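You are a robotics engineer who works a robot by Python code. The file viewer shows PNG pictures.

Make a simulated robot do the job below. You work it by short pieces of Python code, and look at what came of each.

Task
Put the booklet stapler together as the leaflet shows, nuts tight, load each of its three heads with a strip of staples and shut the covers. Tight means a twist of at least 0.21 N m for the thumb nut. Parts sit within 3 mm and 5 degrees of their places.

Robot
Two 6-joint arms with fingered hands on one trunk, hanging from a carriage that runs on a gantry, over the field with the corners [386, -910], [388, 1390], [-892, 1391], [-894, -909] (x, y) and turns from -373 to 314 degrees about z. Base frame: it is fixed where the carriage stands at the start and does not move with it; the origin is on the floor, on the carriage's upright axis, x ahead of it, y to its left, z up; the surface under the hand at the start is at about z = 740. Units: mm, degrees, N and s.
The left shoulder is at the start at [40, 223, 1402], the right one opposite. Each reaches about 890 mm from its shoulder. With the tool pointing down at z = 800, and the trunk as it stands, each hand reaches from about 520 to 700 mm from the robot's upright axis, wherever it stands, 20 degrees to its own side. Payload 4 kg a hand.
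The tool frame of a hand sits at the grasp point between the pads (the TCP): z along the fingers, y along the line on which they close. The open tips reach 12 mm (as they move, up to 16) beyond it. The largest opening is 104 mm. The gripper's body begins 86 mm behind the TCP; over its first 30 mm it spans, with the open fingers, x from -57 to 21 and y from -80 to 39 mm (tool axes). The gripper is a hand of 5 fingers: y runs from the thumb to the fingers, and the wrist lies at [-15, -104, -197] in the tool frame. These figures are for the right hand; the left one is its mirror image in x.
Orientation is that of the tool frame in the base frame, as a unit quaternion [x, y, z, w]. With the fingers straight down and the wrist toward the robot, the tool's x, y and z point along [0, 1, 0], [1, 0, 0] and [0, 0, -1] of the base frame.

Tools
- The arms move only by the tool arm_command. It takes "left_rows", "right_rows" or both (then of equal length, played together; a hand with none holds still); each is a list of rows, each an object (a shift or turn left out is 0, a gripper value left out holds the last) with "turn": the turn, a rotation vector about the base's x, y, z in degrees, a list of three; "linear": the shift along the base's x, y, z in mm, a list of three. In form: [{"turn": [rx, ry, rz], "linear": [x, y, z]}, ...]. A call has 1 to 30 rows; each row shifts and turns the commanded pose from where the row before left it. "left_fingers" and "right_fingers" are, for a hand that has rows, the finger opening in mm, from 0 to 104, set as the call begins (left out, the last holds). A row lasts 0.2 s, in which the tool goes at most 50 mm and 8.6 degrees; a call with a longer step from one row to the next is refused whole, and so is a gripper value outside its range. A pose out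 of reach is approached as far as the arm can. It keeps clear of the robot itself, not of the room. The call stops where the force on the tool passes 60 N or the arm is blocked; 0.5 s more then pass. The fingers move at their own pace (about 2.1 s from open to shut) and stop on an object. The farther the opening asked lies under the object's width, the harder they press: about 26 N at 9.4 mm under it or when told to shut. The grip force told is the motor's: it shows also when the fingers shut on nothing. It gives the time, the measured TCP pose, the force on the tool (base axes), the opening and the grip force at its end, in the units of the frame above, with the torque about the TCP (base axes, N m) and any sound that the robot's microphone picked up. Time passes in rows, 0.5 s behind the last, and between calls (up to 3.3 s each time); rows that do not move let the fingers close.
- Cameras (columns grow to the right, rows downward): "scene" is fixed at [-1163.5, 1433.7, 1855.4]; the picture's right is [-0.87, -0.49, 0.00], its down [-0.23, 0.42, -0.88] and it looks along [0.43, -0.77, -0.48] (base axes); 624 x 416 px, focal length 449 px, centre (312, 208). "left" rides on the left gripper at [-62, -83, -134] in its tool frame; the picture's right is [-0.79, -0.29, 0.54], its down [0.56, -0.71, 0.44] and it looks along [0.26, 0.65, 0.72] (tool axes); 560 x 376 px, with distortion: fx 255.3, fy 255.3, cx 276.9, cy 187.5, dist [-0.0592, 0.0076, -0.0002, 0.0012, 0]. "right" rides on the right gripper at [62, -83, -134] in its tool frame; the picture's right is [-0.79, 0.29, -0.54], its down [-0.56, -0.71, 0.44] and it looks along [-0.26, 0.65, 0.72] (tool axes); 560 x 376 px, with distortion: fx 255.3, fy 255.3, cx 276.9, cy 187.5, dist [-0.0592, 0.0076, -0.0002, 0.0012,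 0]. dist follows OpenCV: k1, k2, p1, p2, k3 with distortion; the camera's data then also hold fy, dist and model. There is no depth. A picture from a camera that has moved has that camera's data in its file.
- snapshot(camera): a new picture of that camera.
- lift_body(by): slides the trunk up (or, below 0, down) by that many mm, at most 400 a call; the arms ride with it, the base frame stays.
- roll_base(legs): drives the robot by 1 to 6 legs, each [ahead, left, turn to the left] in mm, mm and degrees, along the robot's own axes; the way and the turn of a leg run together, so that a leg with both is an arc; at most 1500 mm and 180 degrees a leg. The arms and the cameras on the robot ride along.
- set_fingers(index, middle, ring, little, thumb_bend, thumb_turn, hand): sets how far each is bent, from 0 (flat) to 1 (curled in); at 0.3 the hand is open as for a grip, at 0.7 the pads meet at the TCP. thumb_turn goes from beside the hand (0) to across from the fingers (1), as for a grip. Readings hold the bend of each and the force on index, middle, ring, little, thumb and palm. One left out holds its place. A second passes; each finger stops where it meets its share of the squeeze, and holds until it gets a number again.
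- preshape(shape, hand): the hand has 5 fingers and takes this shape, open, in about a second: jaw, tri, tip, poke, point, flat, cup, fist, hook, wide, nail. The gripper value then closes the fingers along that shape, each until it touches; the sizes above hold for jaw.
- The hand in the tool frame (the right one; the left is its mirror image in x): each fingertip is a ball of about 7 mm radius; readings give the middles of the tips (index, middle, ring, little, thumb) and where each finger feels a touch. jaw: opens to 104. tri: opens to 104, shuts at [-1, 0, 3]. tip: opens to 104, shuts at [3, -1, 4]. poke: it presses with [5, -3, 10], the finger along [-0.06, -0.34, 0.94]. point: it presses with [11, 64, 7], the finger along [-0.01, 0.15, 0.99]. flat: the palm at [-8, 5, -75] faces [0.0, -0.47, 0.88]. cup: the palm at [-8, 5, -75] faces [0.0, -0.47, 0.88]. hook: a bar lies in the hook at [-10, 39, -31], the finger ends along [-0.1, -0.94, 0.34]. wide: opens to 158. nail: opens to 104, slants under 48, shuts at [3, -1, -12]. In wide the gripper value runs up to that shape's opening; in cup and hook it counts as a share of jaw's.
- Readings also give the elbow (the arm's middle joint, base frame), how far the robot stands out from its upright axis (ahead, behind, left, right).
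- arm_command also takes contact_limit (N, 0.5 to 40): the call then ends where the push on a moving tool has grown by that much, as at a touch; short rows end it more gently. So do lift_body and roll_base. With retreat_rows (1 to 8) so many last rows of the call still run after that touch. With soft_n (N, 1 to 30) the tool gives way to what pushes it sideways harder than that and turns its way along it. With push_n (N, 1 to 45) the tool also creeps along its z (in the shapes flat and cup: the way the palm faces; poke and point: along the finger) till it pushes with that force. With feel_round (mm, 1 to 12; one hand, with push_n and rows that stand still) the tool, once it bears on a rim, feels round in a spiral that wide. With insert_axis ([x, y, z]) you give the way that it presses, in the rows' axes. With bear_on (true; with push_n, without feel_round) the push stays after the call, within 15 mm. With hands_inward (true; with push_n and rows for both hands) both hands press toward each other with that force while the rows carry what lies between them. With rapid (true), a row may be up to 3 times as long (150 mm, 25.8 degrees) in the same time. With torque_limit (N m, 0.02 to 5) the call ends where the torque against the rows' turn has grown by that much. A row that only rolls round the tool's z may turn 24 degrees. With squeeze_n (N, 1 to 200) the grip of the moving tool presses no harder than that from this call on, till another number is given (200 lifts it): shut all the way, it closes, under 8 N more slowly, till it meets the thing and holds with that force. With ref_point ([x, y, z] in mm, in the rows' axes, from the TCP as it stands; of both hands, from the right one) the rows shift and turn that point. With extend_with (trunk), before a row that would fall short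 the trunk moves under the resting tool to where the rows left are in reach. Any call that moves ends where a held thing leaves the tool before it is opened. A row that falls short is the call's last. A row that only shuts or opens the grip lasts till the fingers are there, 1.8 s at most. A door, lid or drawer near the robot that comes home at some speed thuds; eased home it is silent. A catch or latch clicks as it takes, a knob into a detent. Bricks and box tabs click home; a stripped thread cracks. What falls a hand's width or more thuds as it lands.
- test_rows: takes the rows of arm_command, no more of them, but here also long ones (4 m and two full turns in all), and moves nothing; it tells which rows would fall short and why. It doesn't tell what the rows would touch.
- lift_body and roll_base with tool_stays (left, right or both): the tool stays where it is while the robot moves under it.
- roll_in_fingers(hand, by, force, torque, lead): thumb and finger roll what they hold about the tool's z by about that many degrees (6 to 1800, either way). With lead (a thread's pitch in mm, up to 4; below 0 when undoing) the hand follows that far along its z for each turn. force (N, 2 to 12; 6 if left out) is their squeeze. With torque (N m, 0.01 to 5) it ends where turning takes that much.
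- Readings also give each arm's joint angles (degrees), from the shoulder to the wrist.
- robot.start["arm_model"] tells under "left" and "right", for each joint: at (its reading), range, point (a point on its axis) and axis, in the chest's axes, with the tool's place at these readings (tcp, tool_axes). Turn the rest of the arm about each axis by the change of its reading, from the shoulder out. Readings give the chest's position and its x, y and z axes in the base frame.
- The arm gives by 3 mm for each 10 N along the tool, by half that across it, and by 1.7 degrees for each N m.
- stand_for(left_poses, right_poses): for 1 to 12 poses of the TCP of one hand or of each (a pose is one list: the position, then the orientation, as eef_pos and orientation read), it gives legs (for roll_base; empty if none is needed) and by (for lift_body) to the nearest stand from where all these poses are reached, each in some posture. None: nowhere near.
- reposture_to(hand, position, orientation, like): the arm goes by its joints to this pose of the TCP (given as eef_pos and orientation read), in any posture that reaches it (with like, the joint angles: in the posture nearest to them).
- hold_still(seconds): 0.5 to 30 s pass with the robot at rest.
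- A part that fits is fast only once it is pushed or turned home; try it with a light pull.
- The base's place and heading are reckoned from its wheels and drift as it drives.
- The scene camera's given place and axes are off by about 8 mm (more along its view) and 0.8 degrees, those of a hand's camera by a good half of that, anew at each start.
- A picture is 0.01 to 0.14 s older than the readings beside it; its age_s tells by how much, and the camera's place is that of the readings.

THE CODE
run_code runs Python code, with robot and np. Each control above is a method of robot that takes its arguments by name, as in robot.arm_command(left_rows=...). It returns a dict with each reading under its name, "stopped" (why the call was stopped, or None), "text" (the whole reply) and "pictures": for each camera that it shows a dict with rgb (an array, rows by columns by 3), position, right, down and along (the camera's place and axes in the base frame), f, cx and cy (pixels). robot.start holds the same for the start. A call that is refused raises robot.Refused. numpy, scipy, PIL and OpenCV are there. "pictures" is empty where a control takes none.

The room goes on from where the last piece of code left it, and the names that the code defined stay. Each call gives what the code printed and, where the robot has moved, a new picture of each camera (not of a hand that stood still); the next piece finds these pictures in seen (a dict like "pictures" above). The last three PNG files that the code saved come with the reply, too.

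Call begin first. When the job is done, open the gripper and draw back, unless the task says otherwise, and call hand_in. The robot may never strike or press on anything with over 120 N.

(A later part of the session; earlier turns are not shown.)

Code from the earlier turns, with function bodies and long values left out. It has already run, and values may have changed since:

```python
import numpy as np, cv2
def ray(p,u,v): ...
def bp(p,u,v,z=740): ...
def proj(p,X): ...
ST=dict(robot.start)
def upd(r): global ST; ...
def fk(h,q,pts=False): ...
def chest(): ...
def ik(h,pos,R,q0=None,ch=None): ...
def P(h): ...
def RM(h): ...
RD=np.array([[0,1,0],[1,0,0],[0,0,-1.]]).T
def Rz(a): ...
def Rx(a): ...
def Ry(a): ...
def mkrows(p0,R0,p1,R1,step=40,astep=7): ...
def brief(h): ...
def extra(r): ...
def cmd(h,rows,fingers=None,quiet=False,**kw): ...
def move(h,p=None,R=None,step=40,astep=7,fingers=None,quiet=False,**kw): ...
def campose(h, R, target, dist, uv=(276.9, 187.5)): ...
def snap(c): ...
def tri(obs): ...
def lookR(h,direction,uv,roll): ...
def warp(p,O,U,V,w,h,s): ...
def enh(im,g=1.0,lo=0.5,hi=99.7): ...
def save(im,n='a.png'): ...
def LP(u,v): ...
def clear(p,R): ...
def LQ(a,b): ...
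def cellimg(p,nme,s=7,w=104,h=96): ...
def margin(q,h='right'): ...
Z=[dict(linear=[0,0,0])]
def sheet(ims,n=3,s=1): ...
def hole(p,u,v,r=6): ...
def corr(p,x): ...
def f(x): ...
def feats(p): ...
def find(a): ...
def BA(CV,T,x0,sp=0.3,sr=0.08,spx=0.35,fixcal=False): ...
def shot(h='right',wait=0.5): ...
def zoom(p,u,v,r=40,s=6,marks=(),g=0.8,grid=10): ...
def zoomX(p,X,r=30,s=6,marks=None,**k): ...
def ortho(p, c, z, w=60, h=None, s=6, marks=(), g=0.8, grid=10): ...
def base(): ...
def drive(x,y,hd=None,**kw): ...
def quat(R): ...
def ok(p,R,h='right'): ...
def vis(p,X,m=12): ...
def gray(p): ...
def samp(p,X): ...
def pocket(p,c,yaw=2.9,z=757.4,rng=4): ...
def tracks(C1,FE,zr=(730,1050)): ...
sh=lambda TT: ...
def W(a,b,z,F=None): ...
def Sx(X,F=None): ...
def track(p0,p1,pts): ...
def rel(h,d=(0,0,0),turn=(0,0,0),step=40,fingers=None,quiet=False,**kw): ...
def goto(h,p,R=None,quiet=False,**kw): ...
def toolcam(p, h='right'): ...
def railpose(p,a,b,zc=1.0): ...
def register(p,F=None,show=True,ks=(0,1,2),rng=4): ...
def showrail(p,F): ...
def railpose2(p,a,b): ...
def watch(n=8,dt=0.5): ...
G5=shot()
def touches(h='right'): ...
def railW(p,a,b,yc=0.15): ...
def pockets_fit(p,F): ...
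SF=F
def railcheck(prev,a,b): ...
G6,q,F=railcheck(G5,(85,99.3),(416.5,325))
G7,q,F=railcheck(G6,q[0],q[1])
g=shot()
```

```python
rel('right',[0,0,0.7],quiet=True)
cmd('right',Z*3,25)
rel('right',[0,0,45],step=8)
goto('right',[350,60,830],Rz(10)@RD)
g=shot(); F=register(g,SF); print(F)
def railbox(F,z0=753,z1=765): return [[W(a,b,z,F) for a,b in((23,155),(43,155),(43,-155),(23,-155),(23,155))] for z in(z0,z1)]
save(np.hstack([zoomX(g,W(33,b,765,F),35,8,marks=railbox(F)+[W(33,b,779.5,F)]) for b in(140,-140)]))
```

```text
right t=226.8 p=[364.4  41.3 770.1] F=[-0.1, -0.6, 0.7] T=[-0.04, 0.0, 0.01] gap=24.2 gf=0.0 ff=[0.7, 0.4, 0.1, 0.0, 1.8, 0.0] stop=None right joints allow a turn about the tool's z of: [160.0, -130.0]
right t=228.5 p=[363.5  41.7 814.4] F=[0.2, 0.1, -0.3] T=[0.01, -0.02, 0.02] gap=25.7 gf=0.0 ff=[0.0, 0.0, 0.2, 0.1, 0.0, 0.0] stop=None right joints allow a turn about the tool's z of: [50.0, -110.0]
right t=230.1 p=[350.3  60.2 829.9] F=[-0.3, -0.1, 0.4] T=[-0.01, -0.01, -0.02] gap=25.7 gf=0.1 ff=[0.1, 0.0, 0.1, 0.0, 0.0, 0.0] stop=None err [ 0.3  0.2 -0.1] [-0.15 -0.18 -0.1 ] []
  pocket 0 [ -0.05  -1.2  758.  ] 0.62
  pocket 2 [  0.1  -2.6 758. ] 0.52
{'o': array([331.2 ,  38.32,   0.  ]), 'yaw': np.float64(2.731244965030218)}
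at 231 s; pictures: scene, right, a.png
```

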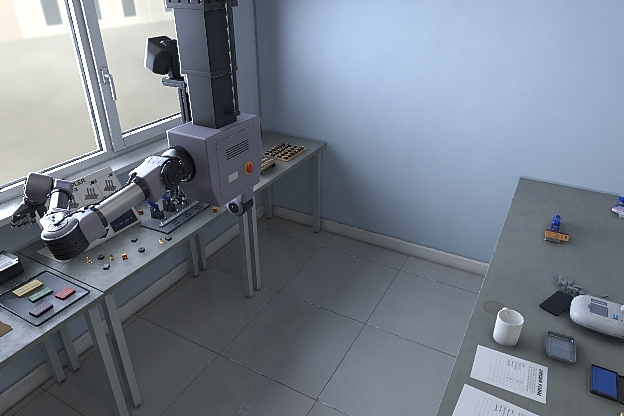

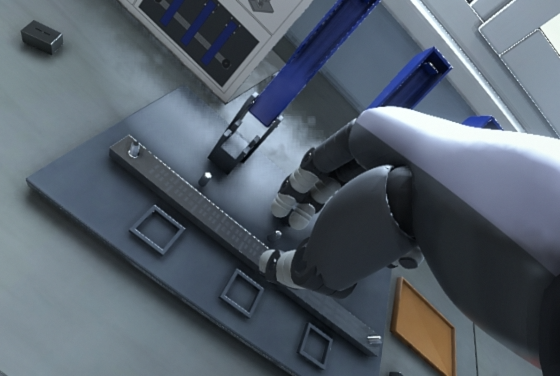

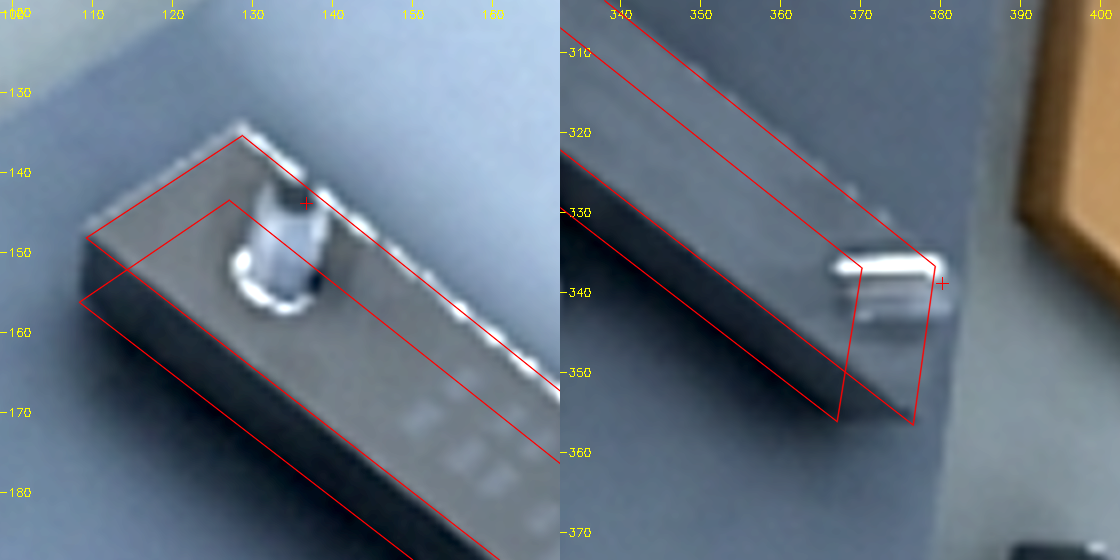

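```python
drive(-200,560,0)
r=upd(robot.preshape(shape='tip',hand='right')); cmd('right',Z,42,quiet=True)
goto('right',[330,330,810],Rz(15)@RD)
g1=shot()
goto('right',[300,362,785],Rz(10)@RD)
g2=shot()
N2=np.array([295.7,369.8,755.5])
save(np.hstack([ortho(g,N2,755.5,50,s=10) for g in(g1,g2)])); print(ST['right_fingertips'])
```

```text
base [-200.9   557.7    -0.56] R [308.  293.  828.9] L [ 267.2  975.3 1052.9] None 
right t=238.1 p=[329.7 327.9 810.6] F=[-0.6, 0.2, -0.6] T=[-0.01, 0.0, -0.02] gap=41.3 gf=0.1 ff=[0.1, 0.0, 0.0, 0.0, 0.0, 0.0] stop=None err [-0.3 -2.1  0.6] [ 0.    0.   -0.21] []
right t=240.2 p=[300.3 363.3 783.9] F=[0.2, 0.3, 0.2] T=[-0.01, -0.01, 0.01] gap=41.3 gf=0.0 ff=[0.0, 0.1, 0.0, 0.1, 0.0, 0.0] stop=None err [ 0.3  1.3 -1.1] [-0.09  0.07  0.14] []
[[8.6, 26.4, 4.2], [-9.6, -3.9, -46.5], [-26.2, -6.2, -57.2], [-42.1, -8.9, -61.2], [-0.8, -29.1, 3.4]]
at 241 s; pictures: scene, right, left, a.png
```

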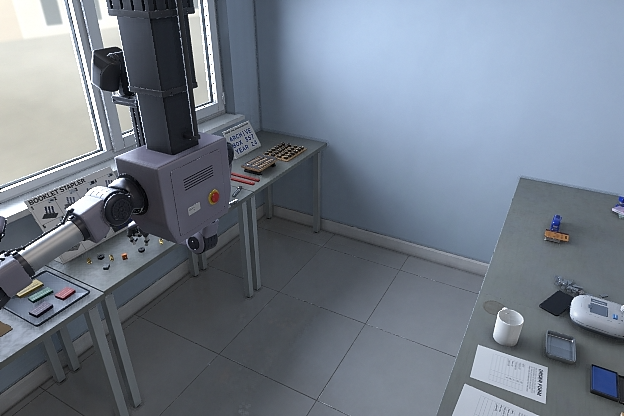

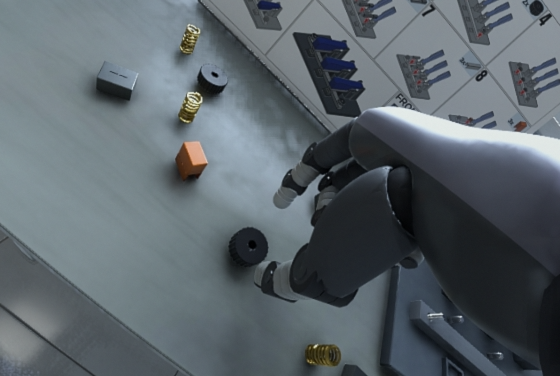

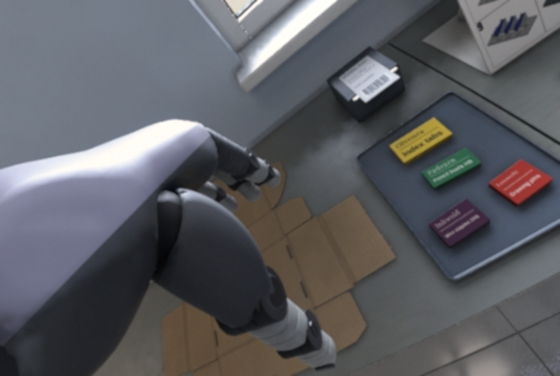

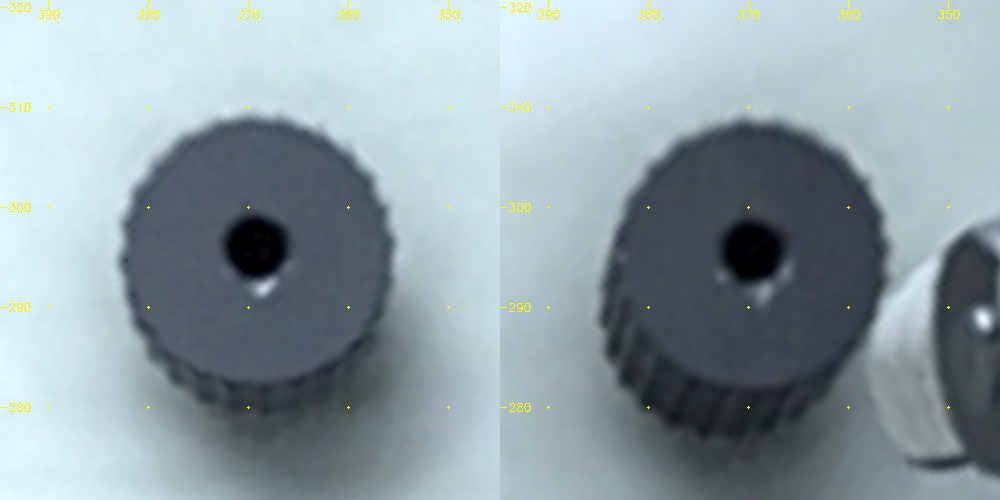

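```python
PC=np.array([3.4,-0.8,0])
def pinch_at(X,z,R,pc=PC):
    p=np.array([X[0],X[1],0.])-R@np.array([pc[0],pc[1],0]); p[2]=z; return p
R=Rz(10)@RD
goto('right',pinch_at((295.6,369.4),772,R),R)
rel('right',[0,0,754-P('right')[2]],step=3,contact_limit=4)
cmd('right',Z*4,0,squeeze_n=10); print(touches(),ST['right_fingertips'])
H0=shot()
rel('right',[0,0,50],step=8); H1=shot(); print(touches(),ST['right_fingertips'])
save(np.hstack([zoom(g,280,230,45,7) for g in(H0,H1)]))
```

```text
right t=242.4 p=[298.5 365.9 772.1] F=[0.9, -0.2, 0.4] T=[0.0, 0.03, -0.02] gap=41.3 gf=0.1 ff=[0.1, 0.0, 0.0, 0.0, 0.0, 0.0] stop=None err [ 1.52 -0.29  0.1 ] [ 0.19 -0.31  0.14] []
right t=244.2 p=[297.7 367.3 753.7] F=[0.2, -0.8, -0.9] T=[-0.05, -0.04, 0.02] gap=41.3 gf=0.0 ff=[0.0, 0.1, 0.0, 0.1, 0.0, 0.0] stop=None right joints allow a turn about the tool's z of: [0.0, -170.0]
right t=246.1 p=[297.7 367.3 753.7] F=[0.1, 0.2, -0.1] T=[0.0, -0.03, -0.02] gap=22.1 gf=10.4 ff=[8.7, 0.0, 0.0, 0.0, 8.7, 0.0] stop=None right joints allow a turn about the tool's z of: [0.0, -170.0]
[array([ 5.6, 11.1,  4.6]), array([ -1.6, -14.7,   2.8])] [[7.6, 16.6, 4.4], [-9.3, -3.2, -54.2], [-26.2, -7.4, -62.0], [-41.8, -9.5, -66.5], [-0.8, -19.2, 2.2]]
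right t=248.1 p=[298.  365.7 785.1] F=[0.1, 0.2, -0.4] T=[-0.01, 0.01, 0.0] gap=20.9 gf=9.7 ff=[9.3, 0.0, 0.0, 0.0, 9.3, 0.0] stop=None right hand out of reach, approached as far as the arm can: row 5 (row 5: the arm would meet the robot's body; short by 4.0 mm and 0.0 degrees) | right joints allow a turn about the tool's z of: [0.0, -110.0]
[array([ 7.1, 10.7,  3.5]), array([  1.4, -14.1,   3.1])] [[7.6, 16.6, 4.4], [-10.1, -2.6, -58.7], [-26.7, -5.1, -66.0], [-43.3, -6.8, -69.9], [0.7, -20.5, 2.8]]
at 249 s; pictures: scene, right, a.png
```

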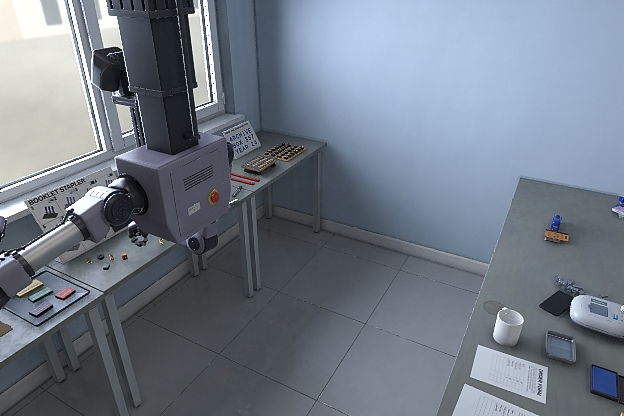

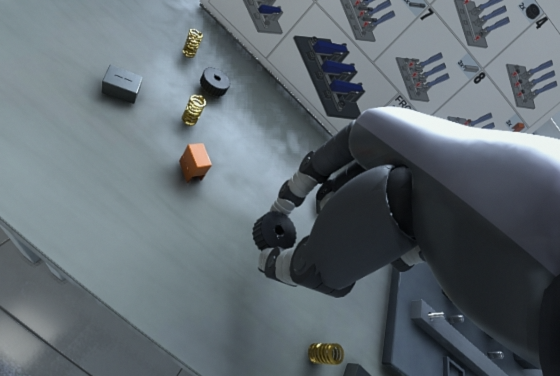

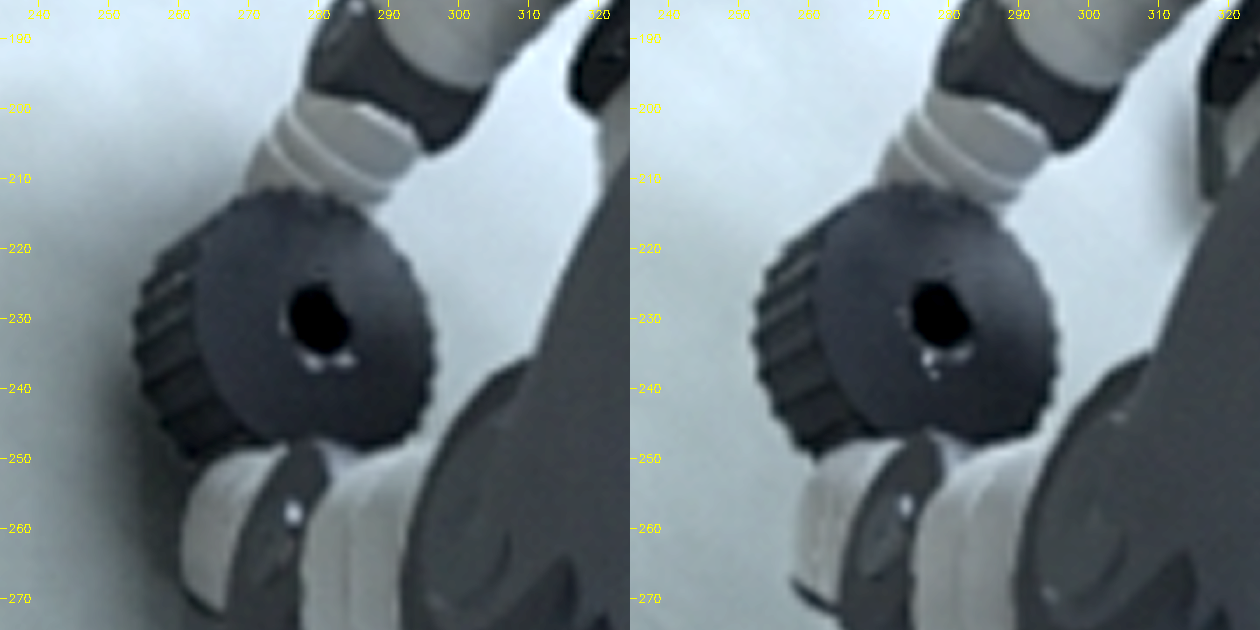

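```python
def inhand(p,u,v,zt):
    o,d=ray(toolcam(p),u,v); return o+d*(zt-o[2])/d[2]
print(inhand(H0,280.2,230.6,-1.7),inhand(H1,278.7,230.2,-1.7))
rel('right',[20,-25,15],step=10,quiet=True); rel('right',[20,-40,25],step=15)
R=Rz(10)@RD
goto('right',pinch_at(W(33,140,0),812,R),R,step=20)
g=shot(); F=register(g,SF); print(F)
def circ(c,r,z,n=40): 
    t=np.linspace(0,2*np.pi,n); return np.stack([c[0]+r*np.cos(t),c[1]+r*np.sin(t),np.full(n,z)],1)
save(zoom(g,265,245,50,9,marks=[[W(33,140,779.5,F),W(33,140,765,F)],circ(W(33,140,0,F),2,779.5)]+railbox(F)))
```

```text
[ 4.29 -0.83 -1.7 ] [ 5.38 -1.21 -1.7 ]
right t=251.2 p=[338.6 302.1 824.8] F=[-0.4, 0.2, 0.9] T=[0.0, 0.02, -0.03] gap=21.3 gf=10.6 ff=[9.5, 0.0, 0.1, 0.1, 9.3, 0.0] stop=None right joints allow a turn about the tool's z of: [40.0, -110.0]
right t=253.9 p=[358.4 178.9 812. ] F=[0.6, 0.0, 0.4] T=[0.01, 0.0, 0.01] gap=21.0 gf=9.9 ff=[8.9, 0.1, 0.0, 0.0, 8.7, 0.0] stop=None err [-0.48  0.51  0.  ] [-0.01  0.16 -0.18] []
  pocket 0 [ -0.1  -1.  758. ] 0.64
{'o': array([331.03,  39.21,   0.  ]), 'yaw': np.float64(2.6811028137298636)}
at 254 s; pictures: scene, right, a.png
```

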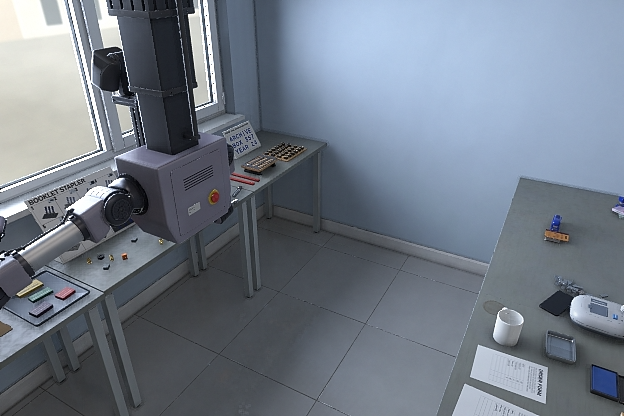

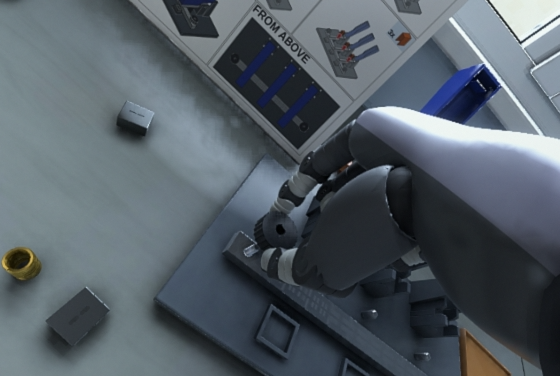

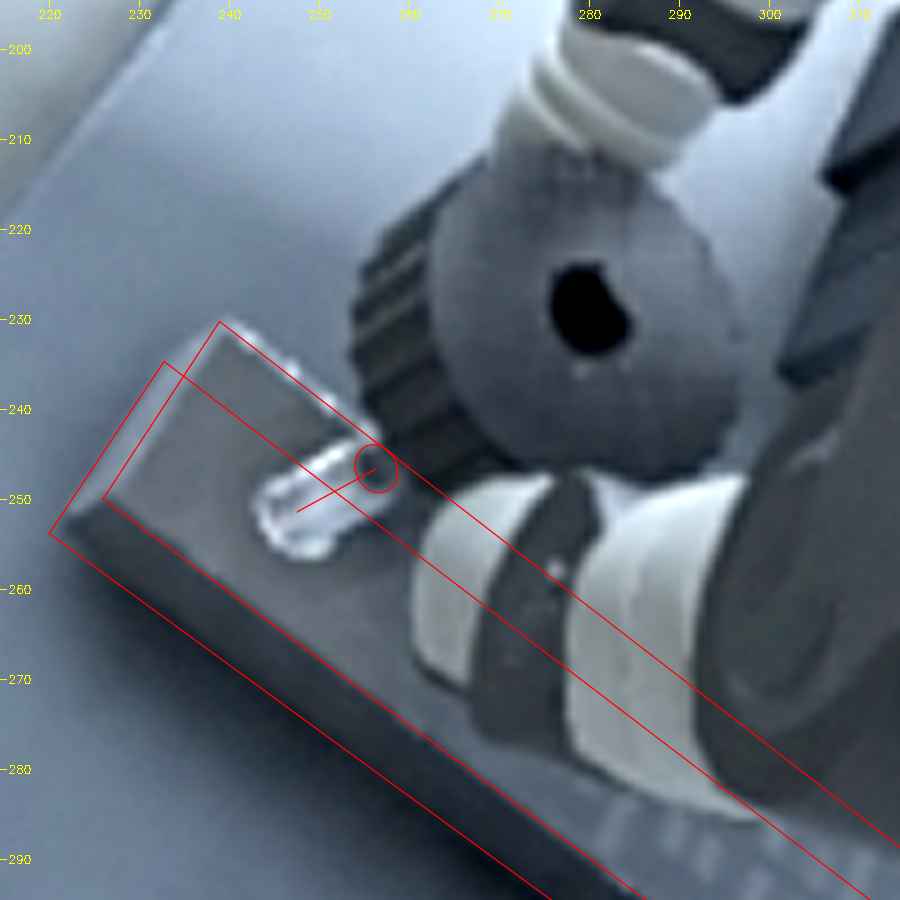

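```python
def t2w(p,Xt):
    # tool-frame point to world, by way of this picture's camera pose
    c=toolcam(p); Mc=np.stack([c['right'],c['down'],c['along']],1); Mw=np.stack([p['right'],p['down'],p['along']],1)
    return p['position']+(np.asarray(Xt,float)-c['position'])@Mc@Mw.T
nt=inhand(g,280,230.2,-1.7); Nw=t2w(g,nt); print(nt,Sx(Nw,F))
save(zoom(g,275,232,32,14,marks=[circ(Nw,13.3,Nw[2]),circ(Nw,13.3,Nw[2]-15),circ(Nw,3.8,Nw[2])]))
```

```text
[ 4.52 -0.66 -1.7 ] [ 33.69 141.8  813.52]
at 254 s; pictures: a.png
```

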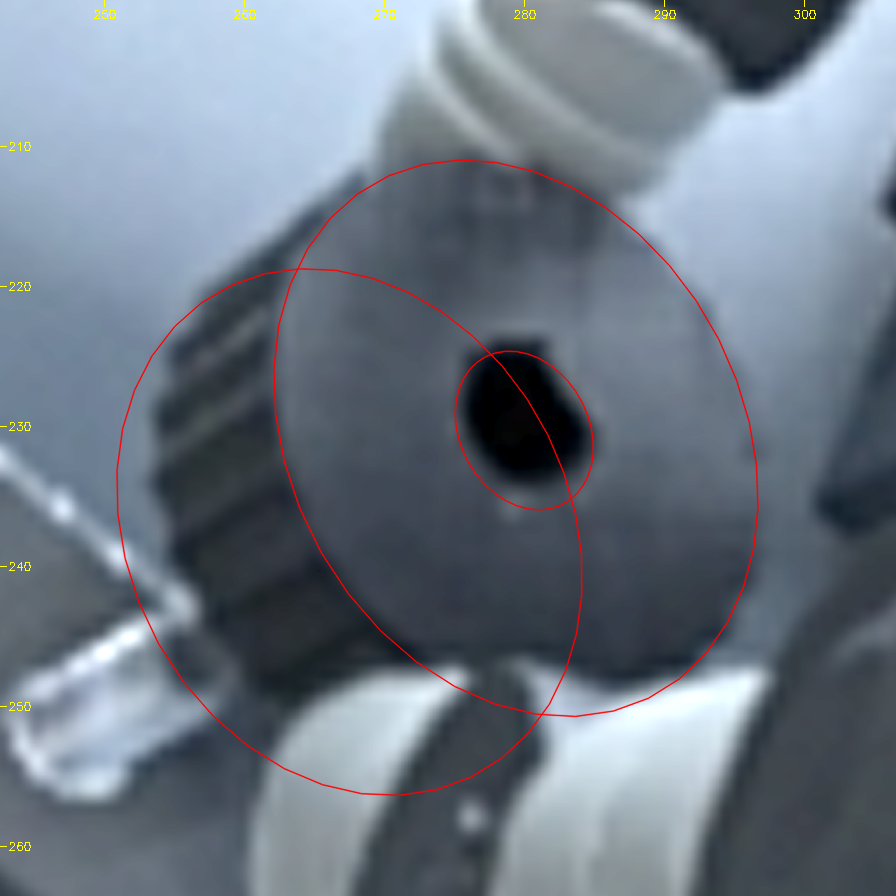

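```python
rel('right',Rz(F['yaw'])@[-0.7,-1.6,-12],step=6)
g=shot(); F=register(g,F)
def nutpos(g,F):
    u,v=hole(g,280,229.5,9); nt=inhand(g,u,v+1.2,-1.7); Nw=t2w(g,nt); print('nut',(u,v),nt,Sx(Nw,F)); return Nw
Nw=nutpos(g,F)
save(zoom(g,265,240,40,11,marks=[[W(33,140,779.5,F),W(33,140,765,F)],circ(Nw,13.3,Nw[2])]+railbox(F)))
```

```text
right t=255.5 p=[359.1 177.9 800.4] F=[0.1, 0.0, -0.3] T=[-0.01, 0.0, 0.0] gap=21.0 gf=9.4 ff=[8.8, 0.1, 0.1, 0.1, 8.8, 0.0] stop=None right joints allow a turn about the tool's z of: [140.0, -80.0]
  pocket 0 [ -0.45   0.75 758.  ] 0.63
nut (np.float64(279.6971962581076), np.float64(229.78411213979047)) [ 4.53 -1.29 -1.7 ] [ 33.07 140.44 801.4 ]
at 256 s; pictures: scene, right, a.png
```

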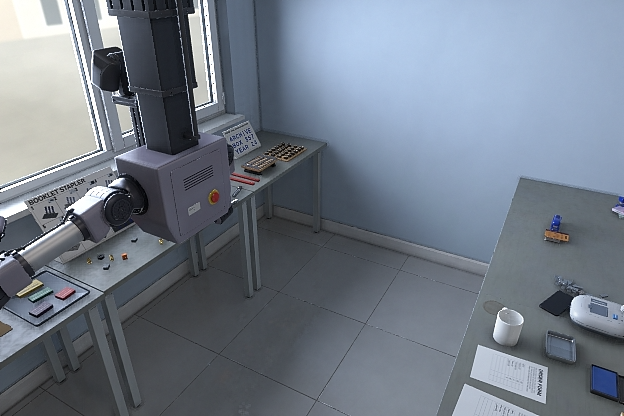

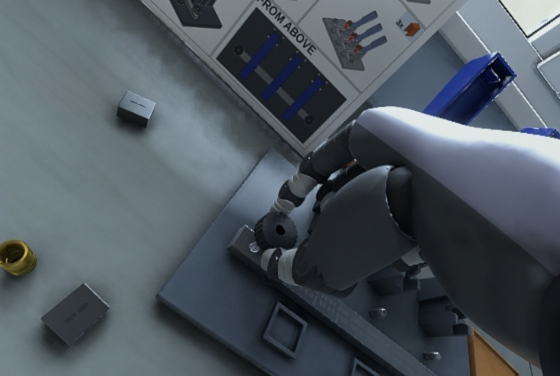

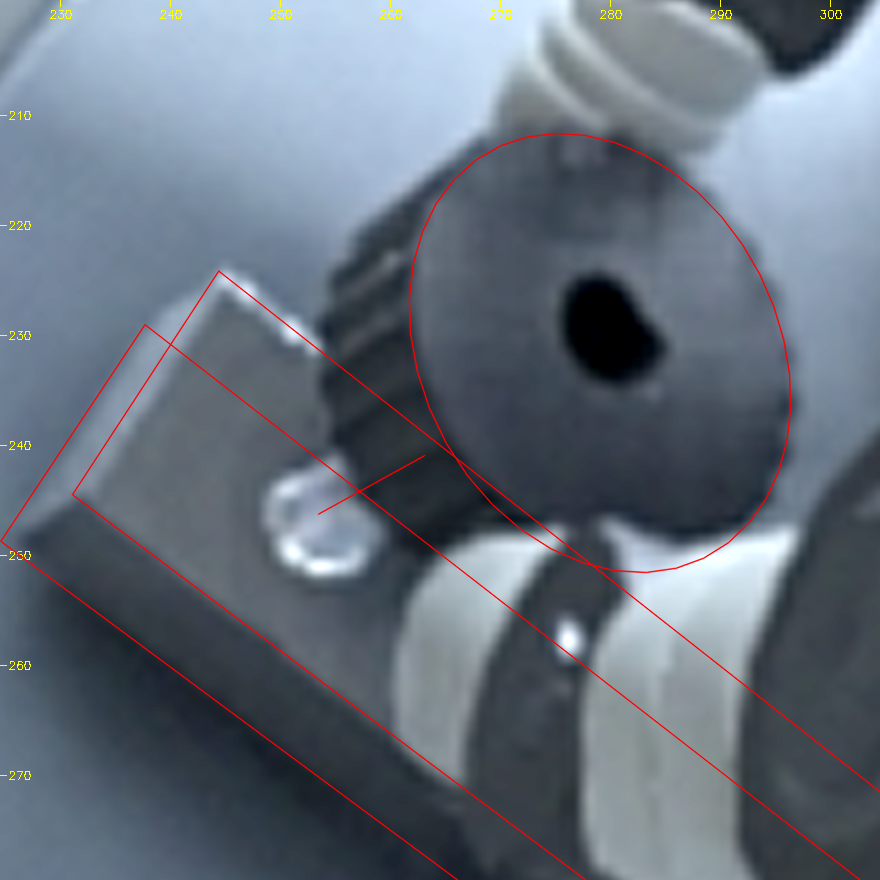

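```python
rel('right',Rz(F['yaw'])@[-0.3,-0.5,0],quiet=True)
r=rel('right',[0,0,-22],step=1,contact_limit=3)
g=shot(); F=register(g,F); Nw=nutpos(g,F); print(ST.get('right_mean force'),touches())
save(zoom(g,265,240,40,11,marks=[[W(33,140,779.5,F),W(33,140,765,F)],circ(Nw,13.3,Nw[2])]+railbox(F)))
```

```text
right t=261.2 p=[360.4 176.8 782.9] F=[-0.1, 0.0, 0.7] T=[0.02, -0.03, -0.01] gap=20.4 gf=10.3 ff=[9.4, 0.0, 0.1, 0.0, 9.4, 0.0] stop=stopped in row 21 (right hand): the force on the tool changed by as much as was asked; the commanded pose now lies on the row's line, as far along as the tool got right joints allow a turn about the tool's z of: [140.0, -70.0] | stopped in row 21 (right hand): the force on the tool changed by as much as was asked; the commanded pose now lies on the row's line, as far along as the tool got
nut (np.float64(279.35441751619084), np.float64(230.5009429790136)) [ 4.59 -1.89 -1.7 ] [ 32.22 138.7  784.4 ]
[0.11, 0.57, 1.56] [array([ 5.5, 10.9,  3.1]), array([  0. , -15.7,   2.8])]
at 262 s; pictures: scene, right, a.png
```

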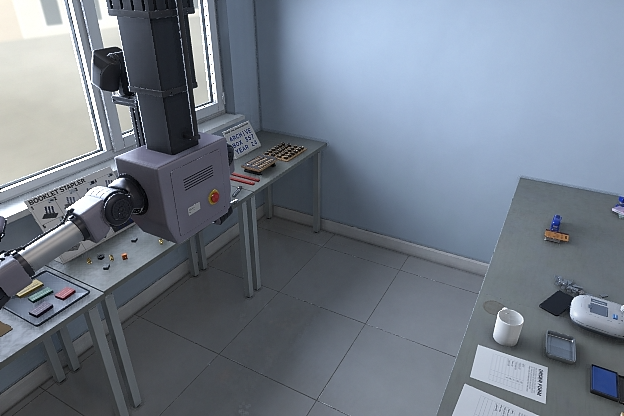

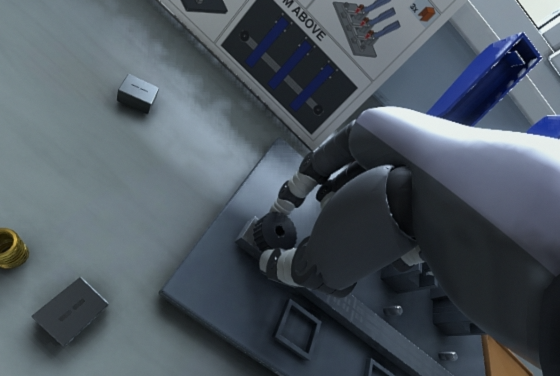

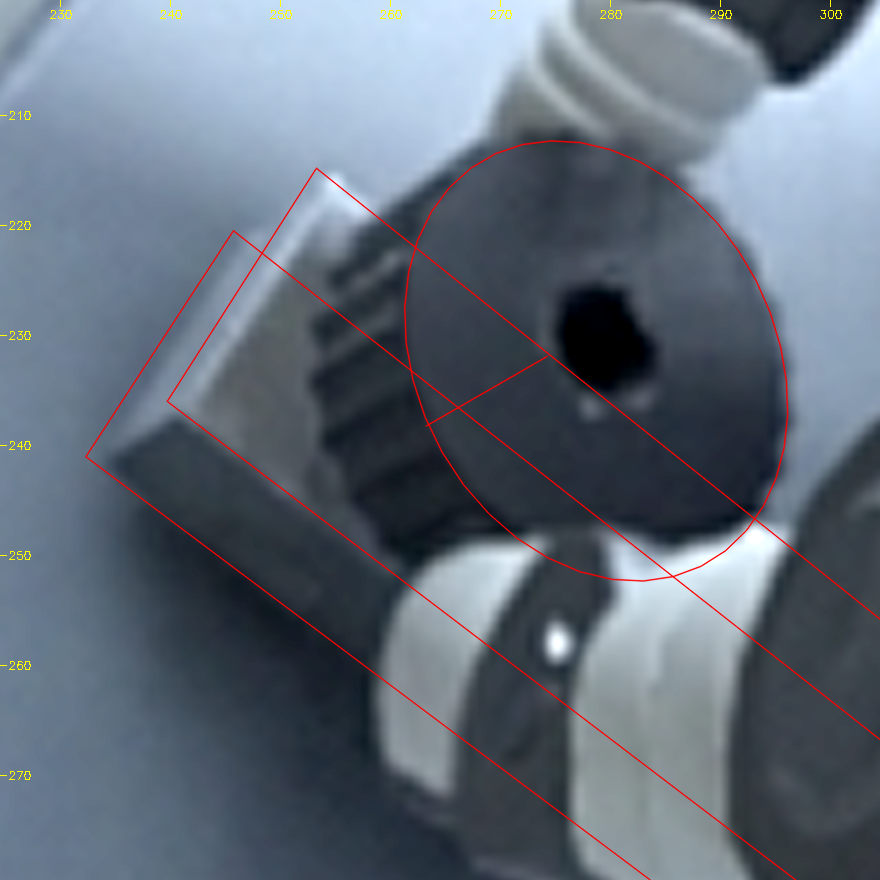

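```python
r=upd(robot.roll_in_fingers(hand='right',by=720,force=6,torque=0.27,lead=1.0)); print(brief('right'),extra(r))
g=shot(); F1=register(g,F); Nw=nutpos(g,F)
save(zoom(g,265,240,40,11,marks=[[W(33,140,779.5,F),W(33,140,765,F)]]+railbox(F)))
```

```text
right t=329.3 p=[357.5 179.5 781.8] F=[-0.8, 0.8, 0.1] T=[-0.02, -0.03, -0.04] gap=31.6 gf=0.1 ff=[0.0, 0.0, 0.0, 0.0, 0.1, 0.0] stop=None fingers rolled: 720.0 | strokes: 9
nut (np.float64(284.1158536471619), np.float64(233.06605690595916)) [ 0.81 -1.54 -1.7 ] [ 32.82 138.54 783.71]
at 330 s; pictures: scene, right, a.png
```

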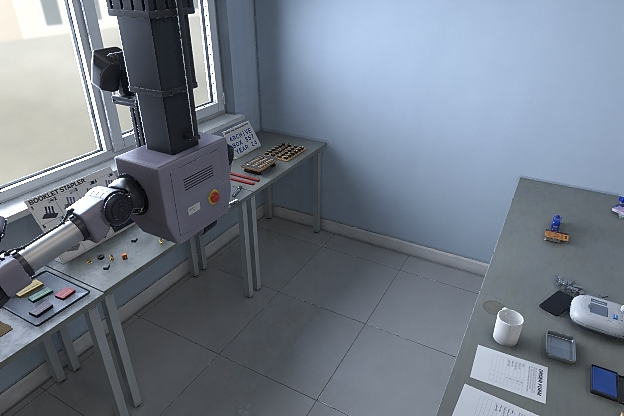

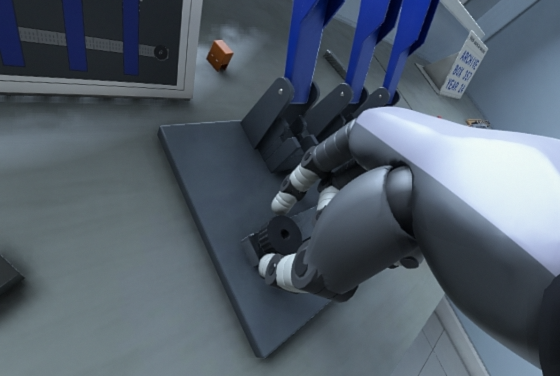

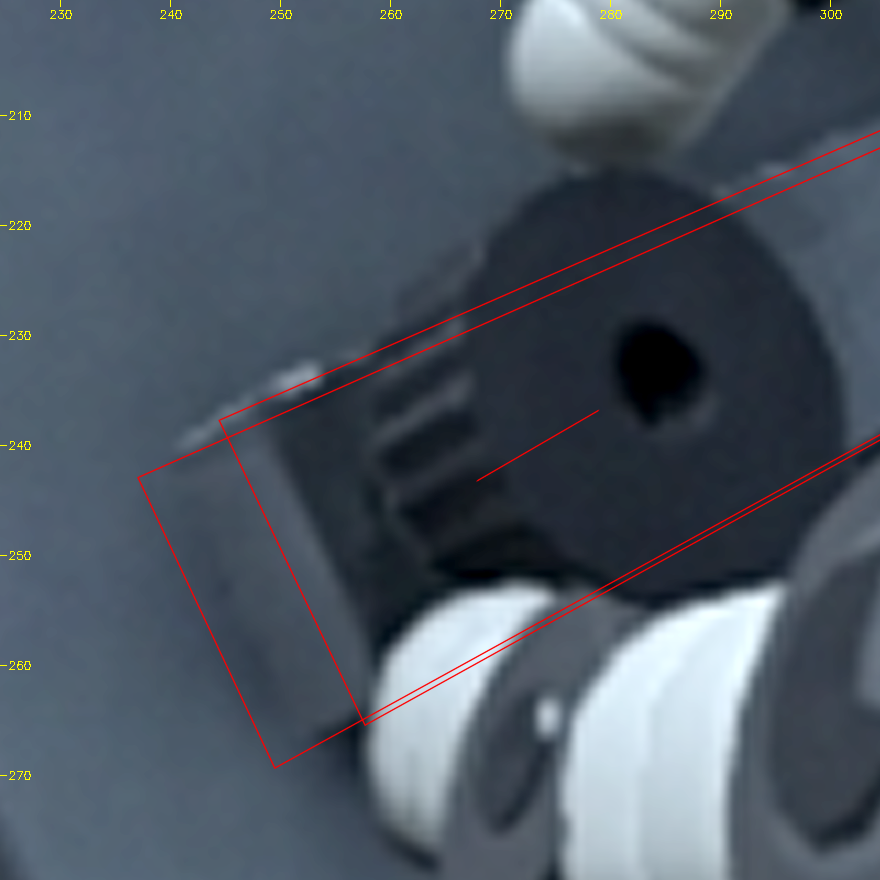

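```python
def yaw(h='right'): R=RM(h); return np.degrees(np.arctan2(R[1,1],R[0,1]))
print(yaw(),ST['right_joint angles'])
r=upd(robot.roll_in_fingers(hand='right',by=1080,force=6,torque=0.27,lead=1.0)); print(brief('right'),extra(r),yaw())
g=shot(); F1=register(g,F); Nw=nutpos(g,F)
save(zoom(g,265,240,40,11,marks=[[W(33,140,779.5,F),W(33,140,765,F)]]+railbox(F)))
```

```text
-49.8715326200308 [17.2, 3.4, 0.0, 76.0, -25.1, -68.2, 53.6]
right t=405.1 p=[366.  185.5 779.4] F=[-0.1, -0.1, 0.0] T=[0.01, 0.01, 0.02] gap=34.2 gf=0.1 ff=[0.0, 0.0, 0.0, 0.0, 0.0, 0.0] stop=None fingers rolled: 967.0 | strokes: 7 -86.3337383756977
nut (np.float64(285.78079912704504), np.float64(238.04258742133868)) [-1.44 -4.03 -1.7 ] [ 41.53 147.58 781.56]
at 406 s; pictures: scene, right, a.png
```

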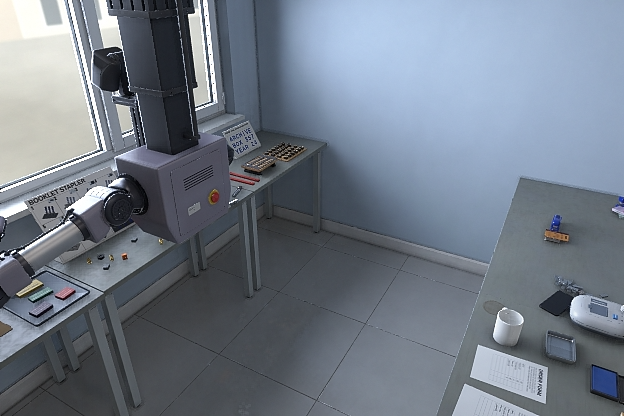

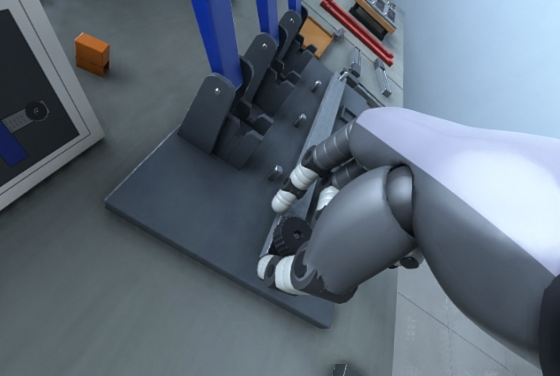

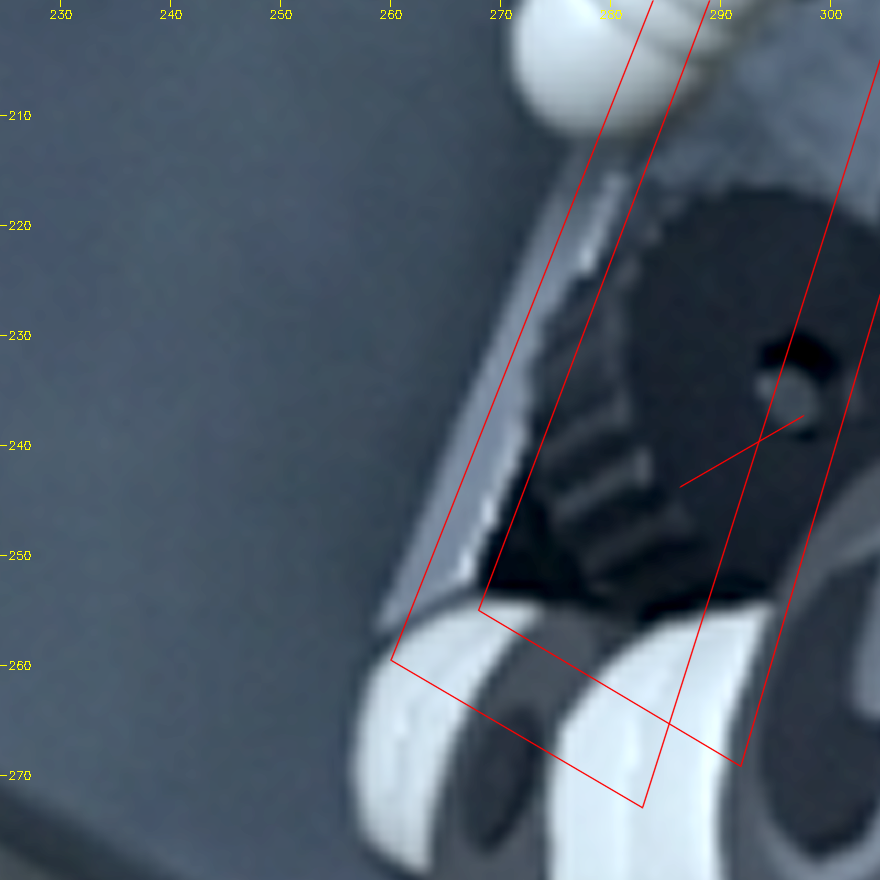

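```python
print(r['text'])
```

```text
clock: 405.1
left_eef_pos: [267.2, 975.4, 1052.8]
left_orientation: [0.711, 0.703, -0.003, 0.001]
left_force: [-0.2, -0.5, 0.0]
left_mean force: [-0.15, 0.02, -0.03]
left_ft_torque: [0.03, 0.0, -0.01]
left_finger_gap: 103.5
left_gripper_force: 0.0
left_shape: jaw
left_bend: [0.3, 0.3, 0.3, 0.3, 0.3, 0.98]
left_finger forces: [0.0, 0.0, 0.0, 0.2, 0.1, 0.1]
left_fingertips: [[-11.4, 59.0, 2.9], [10.7, 58.9, 3.9], [31.2, 59.2, 0.9], [55.0, 55.2, -18.3], [-0.6, -58.8, 1.8]]
left_joint angles: [-4.6, 79.3, 0.0, 129.0, 54.7, -64.5, 43.3]
left_elbow: [-129.8, 1116.0, 1213.2]
right_eef_pos: [366.0, 185.5, 779.4]
right_orientation: [0.999, 0.032, 0.029, 0.0]
right_force: [-0.1, -0.1, 0.0]
right_mean force: [1.01, 0.81, 0.33]
right_ft_torque: [0.01, 0.01, 0.02]
right_finger_gap: 34.2
right_gripper_force: 0.1
right_shape: tip
right_bend: [0.57, 0.93, 0.95, 0.96, 0.56, 1.0]
right_finger forces: [0.0, 0.0, 0.0, 0.0, 0.0, 0.0]
right_fingertips: [[7.9, 23.1, 3.7], [-10.1, -3.4, -48.0], [-25.2, -8.2, -55.6], [-41.6, -10.1, -61.9], [0.0, -24.5, 3.4]]
right_joint angles: [27.8, -1.0, 0.0, 58.3, -38.0, -82.1, 91.4]
right_elbow: [26.7, 338.4, 990.7]
trunk travel left (down, up): [-453.0, 347.0]
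robot x, y, heading: [-202.7, 557.8, -0.2]
stands out: [632.0, 94.0, 637.0, 415.0]
chest position: [-201.0, 557.9, 1279.9]
chest axes: [[1.0, -0.0098, 0.0], [0.0098, 1.0, 0.0], [0.0, 0.0, 1.0]]
fingers rolled: 967.0
strokes: 7
at 406 s; pictures: none, as the robot has not moved
```

```python
cmd('right',Z,42,quiet=True)
rel('right',[0,0,30],step=10)
goto('right',pinch_at(W(33,140,0),812,Rz(-20)@RD),Rz(-20)@RD)
goto('right',pinch_at(W(33,100,0),812,Rz(10)@RD),Rz(10)@RD)
g=shot(); F1=register(g,F); print(F,F1)
Nw=W(33,140,780.5,F1)
save(zoomX(g,W(33,140,772,F1),35,12,marks=[circ(Nw,13.3,Nw[2]),circ(Nw,13.3,768.5),circ(Nw,2,779.5)]+railbox(F1)))
```

```text
right t=407.2 p=[366.  185.7 811.5] F=[-0.4, -0.7, 0.2] T=[0.02, 0.02, 0.01] gap=41.7 gf=0.0 ff=[0.1, 0.1, 0.0, 0.1, 0.0, 0.0] stop=None right joints allow a turn about the tool's z of: [60.0, -180.0]
right t=410.5 p=[358.  178.2 812.5] F=[-0.1, 0.5, 0.3] T=[0.0, 0.0, -0.01] gap=41.7 gf=0.1 ff=[0.1, 0.0, 0.0, 0.0, 0.0, 0.0] stop=None err [0.91 0.07 0.5 ] [0.25 0.04 0.21] []
right t=412.2 p=[360.3 138.6 812.1] F=[-0.1, 0.1, 0.1] T=[-0.01, -0.02, -0.01] gap=41.7 gf=0.2 ff=[0.1, 0.0, 0.1, 0.1, 0.1, 0.0] stop=None err [-0.45  0.16  0.1 ] [-0.07 -0.09  0.07] []
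  pocket 0 [ -1.4   0.5 758. ] 0.66
None {'o': array([329.66,  40.65,   0.  ]), 'yaw': np.float64(2.6811028137298636)}
at 413 s; pictures: scene, right, a.png
```

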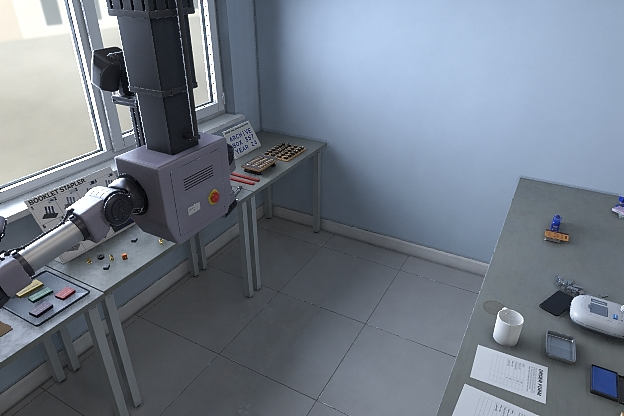

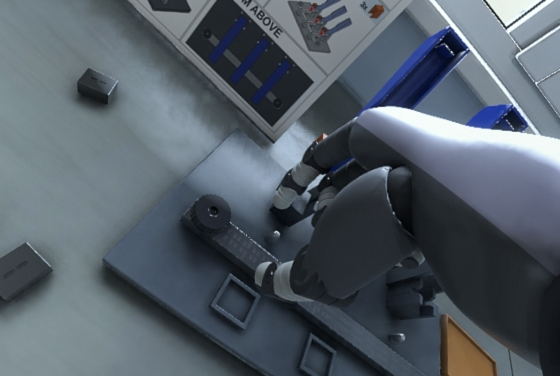

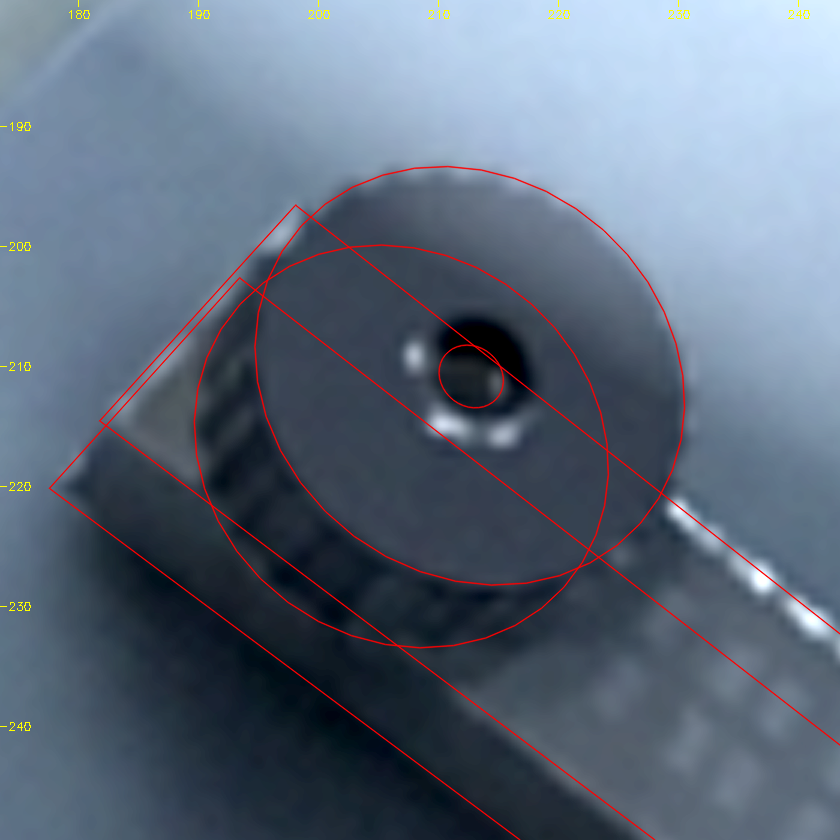

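```python
F=SF=F1
def tq(n=6,h='right'):
    T_=[];F_=[]
    for i in range(n):
        r=upd(robot.hold_still(seconds=0.5)); T_.append(r[h+'_ft_torque']); F_.append(r[h+'_mean force'])
    return np.mean(T_,0),np.mean(F_,0)
def stroke(N,y0,y1,z=779,lim=0.25,sq=22,dstep=3):
    R=Rz(y0)@RD
    goto('right',pinch_at(N,z,R),R,quiet=True,step=10,astep=7)
    cmd('right',Z*3,0,squeeze_n=sq); t=touches(); print(t, tq(2))
    c=np.mean(t,0) if len(t)==2 else PC
    ref=RM('right')@np.array([c[0],c[1],0])
    n=int(abs(y0-y1)/dstep)
    r=cmd('right',[dict(turn=[0,0,-dstep])]*n,ref_point=ref.tolist(),torque_limit=lim)
    print('yaw',yaw(),tq(4),touches())
    return r
N=W(33,140,0)
goto('right',pinch_at(N,800,Rz(50)@RD),Rz(50)@RD)
r=stroke(N,50,-10)
```

```text
right t=415.3 p=[358.9 181.  798.9] F=[-0.1, 0.1, -0.2] T=[0.01, 0.01, -0.01] gap=41.7 gf=0.0 ff=[0.1, 0.0, 0.0, 0.0, 0.0, 0.0] stop=None err [-0.29  0.54 -1.1 ] [-0.12 -0.32 -0.13] []
right t=419.5 p=[359.7 181.2 778.1] F=[-2.0, 0.7, -0.4] T=[-0.05, -0.02, -0.03] gap=18.7 gf=22.3 ff=[19.8, 0.0, 0.0, 0.0, 20.6, 0.0] stop=None right joints allow a turn about the tool's z of: [180.0, -30.0]
[array([6.3, 8.8, 4. ]), array([ -1.2, -15.4,   2.9])] (array([-0.02, -0.01,  0.  ]), array([-1.86,  0.66, -0.03]))
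right t=425.0 p=[359.5 178.5 777.1] F=[-0.4, 1.4, 0.3] T=[-0.03, 0.01, 0.18] gap=18.8 gf=22.1 ff=[21.8, 0.0, 0.0, 0.0, 22.3, 0.1] stop=None right joints allow a turn about the tool's z of: [120.0, -90.0]
yaw -9.817031452752031 (array([0.  , 0.  , 0.22]), array([-0.53,  1.6 , -0.12])) [array([5.6, 9.4, 4.2]), array([  0.1, -16.3,   2. ])]
at 427 s; pictures: scene, right
```

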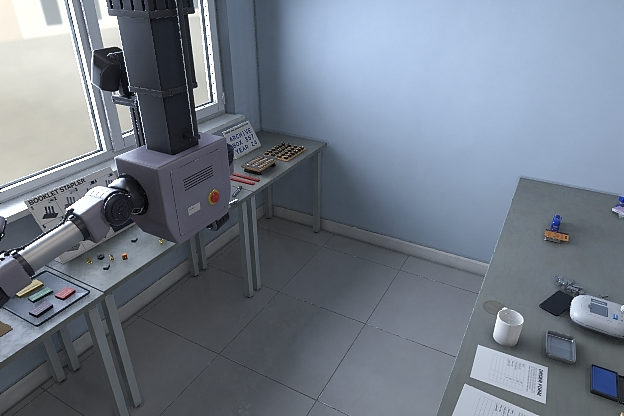

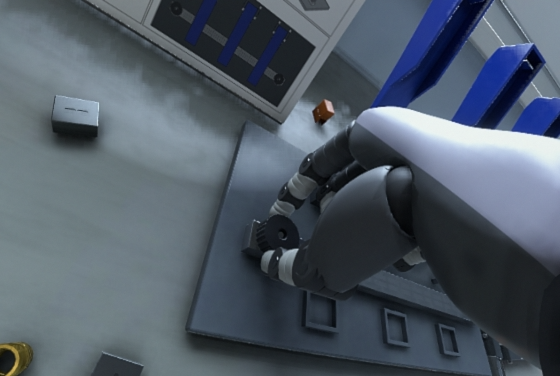

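```python
def tighten(target=0.29,nmax=8,dstep=3):
    for i in range(nmax):
        t=touches(); c=np.mean(t,0) if len(t)==2 else PC
        ref=RM('right')@np.array([c[0],c[1],0])
        r=cmd('right',[dict(turn=[0,0,-dstep])],ref_point=ref.tolist(),quiet=True)
        T_,F_=tq(4); print(round(yaw(),1),np.round(T_,3).tolist(),F_,ST['right_finger forces'],extra(r)[:200] if 'sound' in r['text'] else '')
        if T_[2]>=target: break
gA=shot(); tighten(); gB=shot()
save(np.hstack([zoom(g,275,232,32,10) for g in(gA,gB)]))
```

```text
-12.3 [0.008, 0.0, 0.222] [-1.22  1.21  0.06] [20.9, 0.1, 0.1, 0.0, 22.2, 0.0] 
-15.5 [-0.002, -0.038, 0.225] [-0.64  0.71 -2.12] [20.6, 0.0, 0.0, 0.1, 21.5, 0.0] 
-18.6 [-0.023, -0.042, 0.235] [-0.75  1.62 -0.39] [21.2, 0.0, 0.0, 0.0, 21.8, 0.0] 
-21.8 [0.002, -0.022, 0.242] [-0.97  1.56 -0.15] [21.1, 0.1, 0.0, 0.0, 22.3, 0.1] 
-24.5 [-0.01, -0.05, 0.228] [-2.5   1.04  0.03] [20.9, 0.0, 0.0, 0.0, 23.7, 0.1] 
-27.5 [0.002, -0.078, 0.258] [-3.21  0.9  -0.03] [20.9, 0.0, 0.1, 0.0, 24.1, 0.1] 
-30.4 [-0.028, -0.06, 0.285] [-3.42  1.02 -0.1 ] [20.9, 0.0, 0.0, 0.1, 24.4, 0.0] 
-33.5 [-0.005, -0.058, 0.272] [-3.17  1.06  0.08] [21.1, 0.1, 0.0, 0.0, 24.4, 0.1]
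at 448 s; pictures: scene, right, a.png
```

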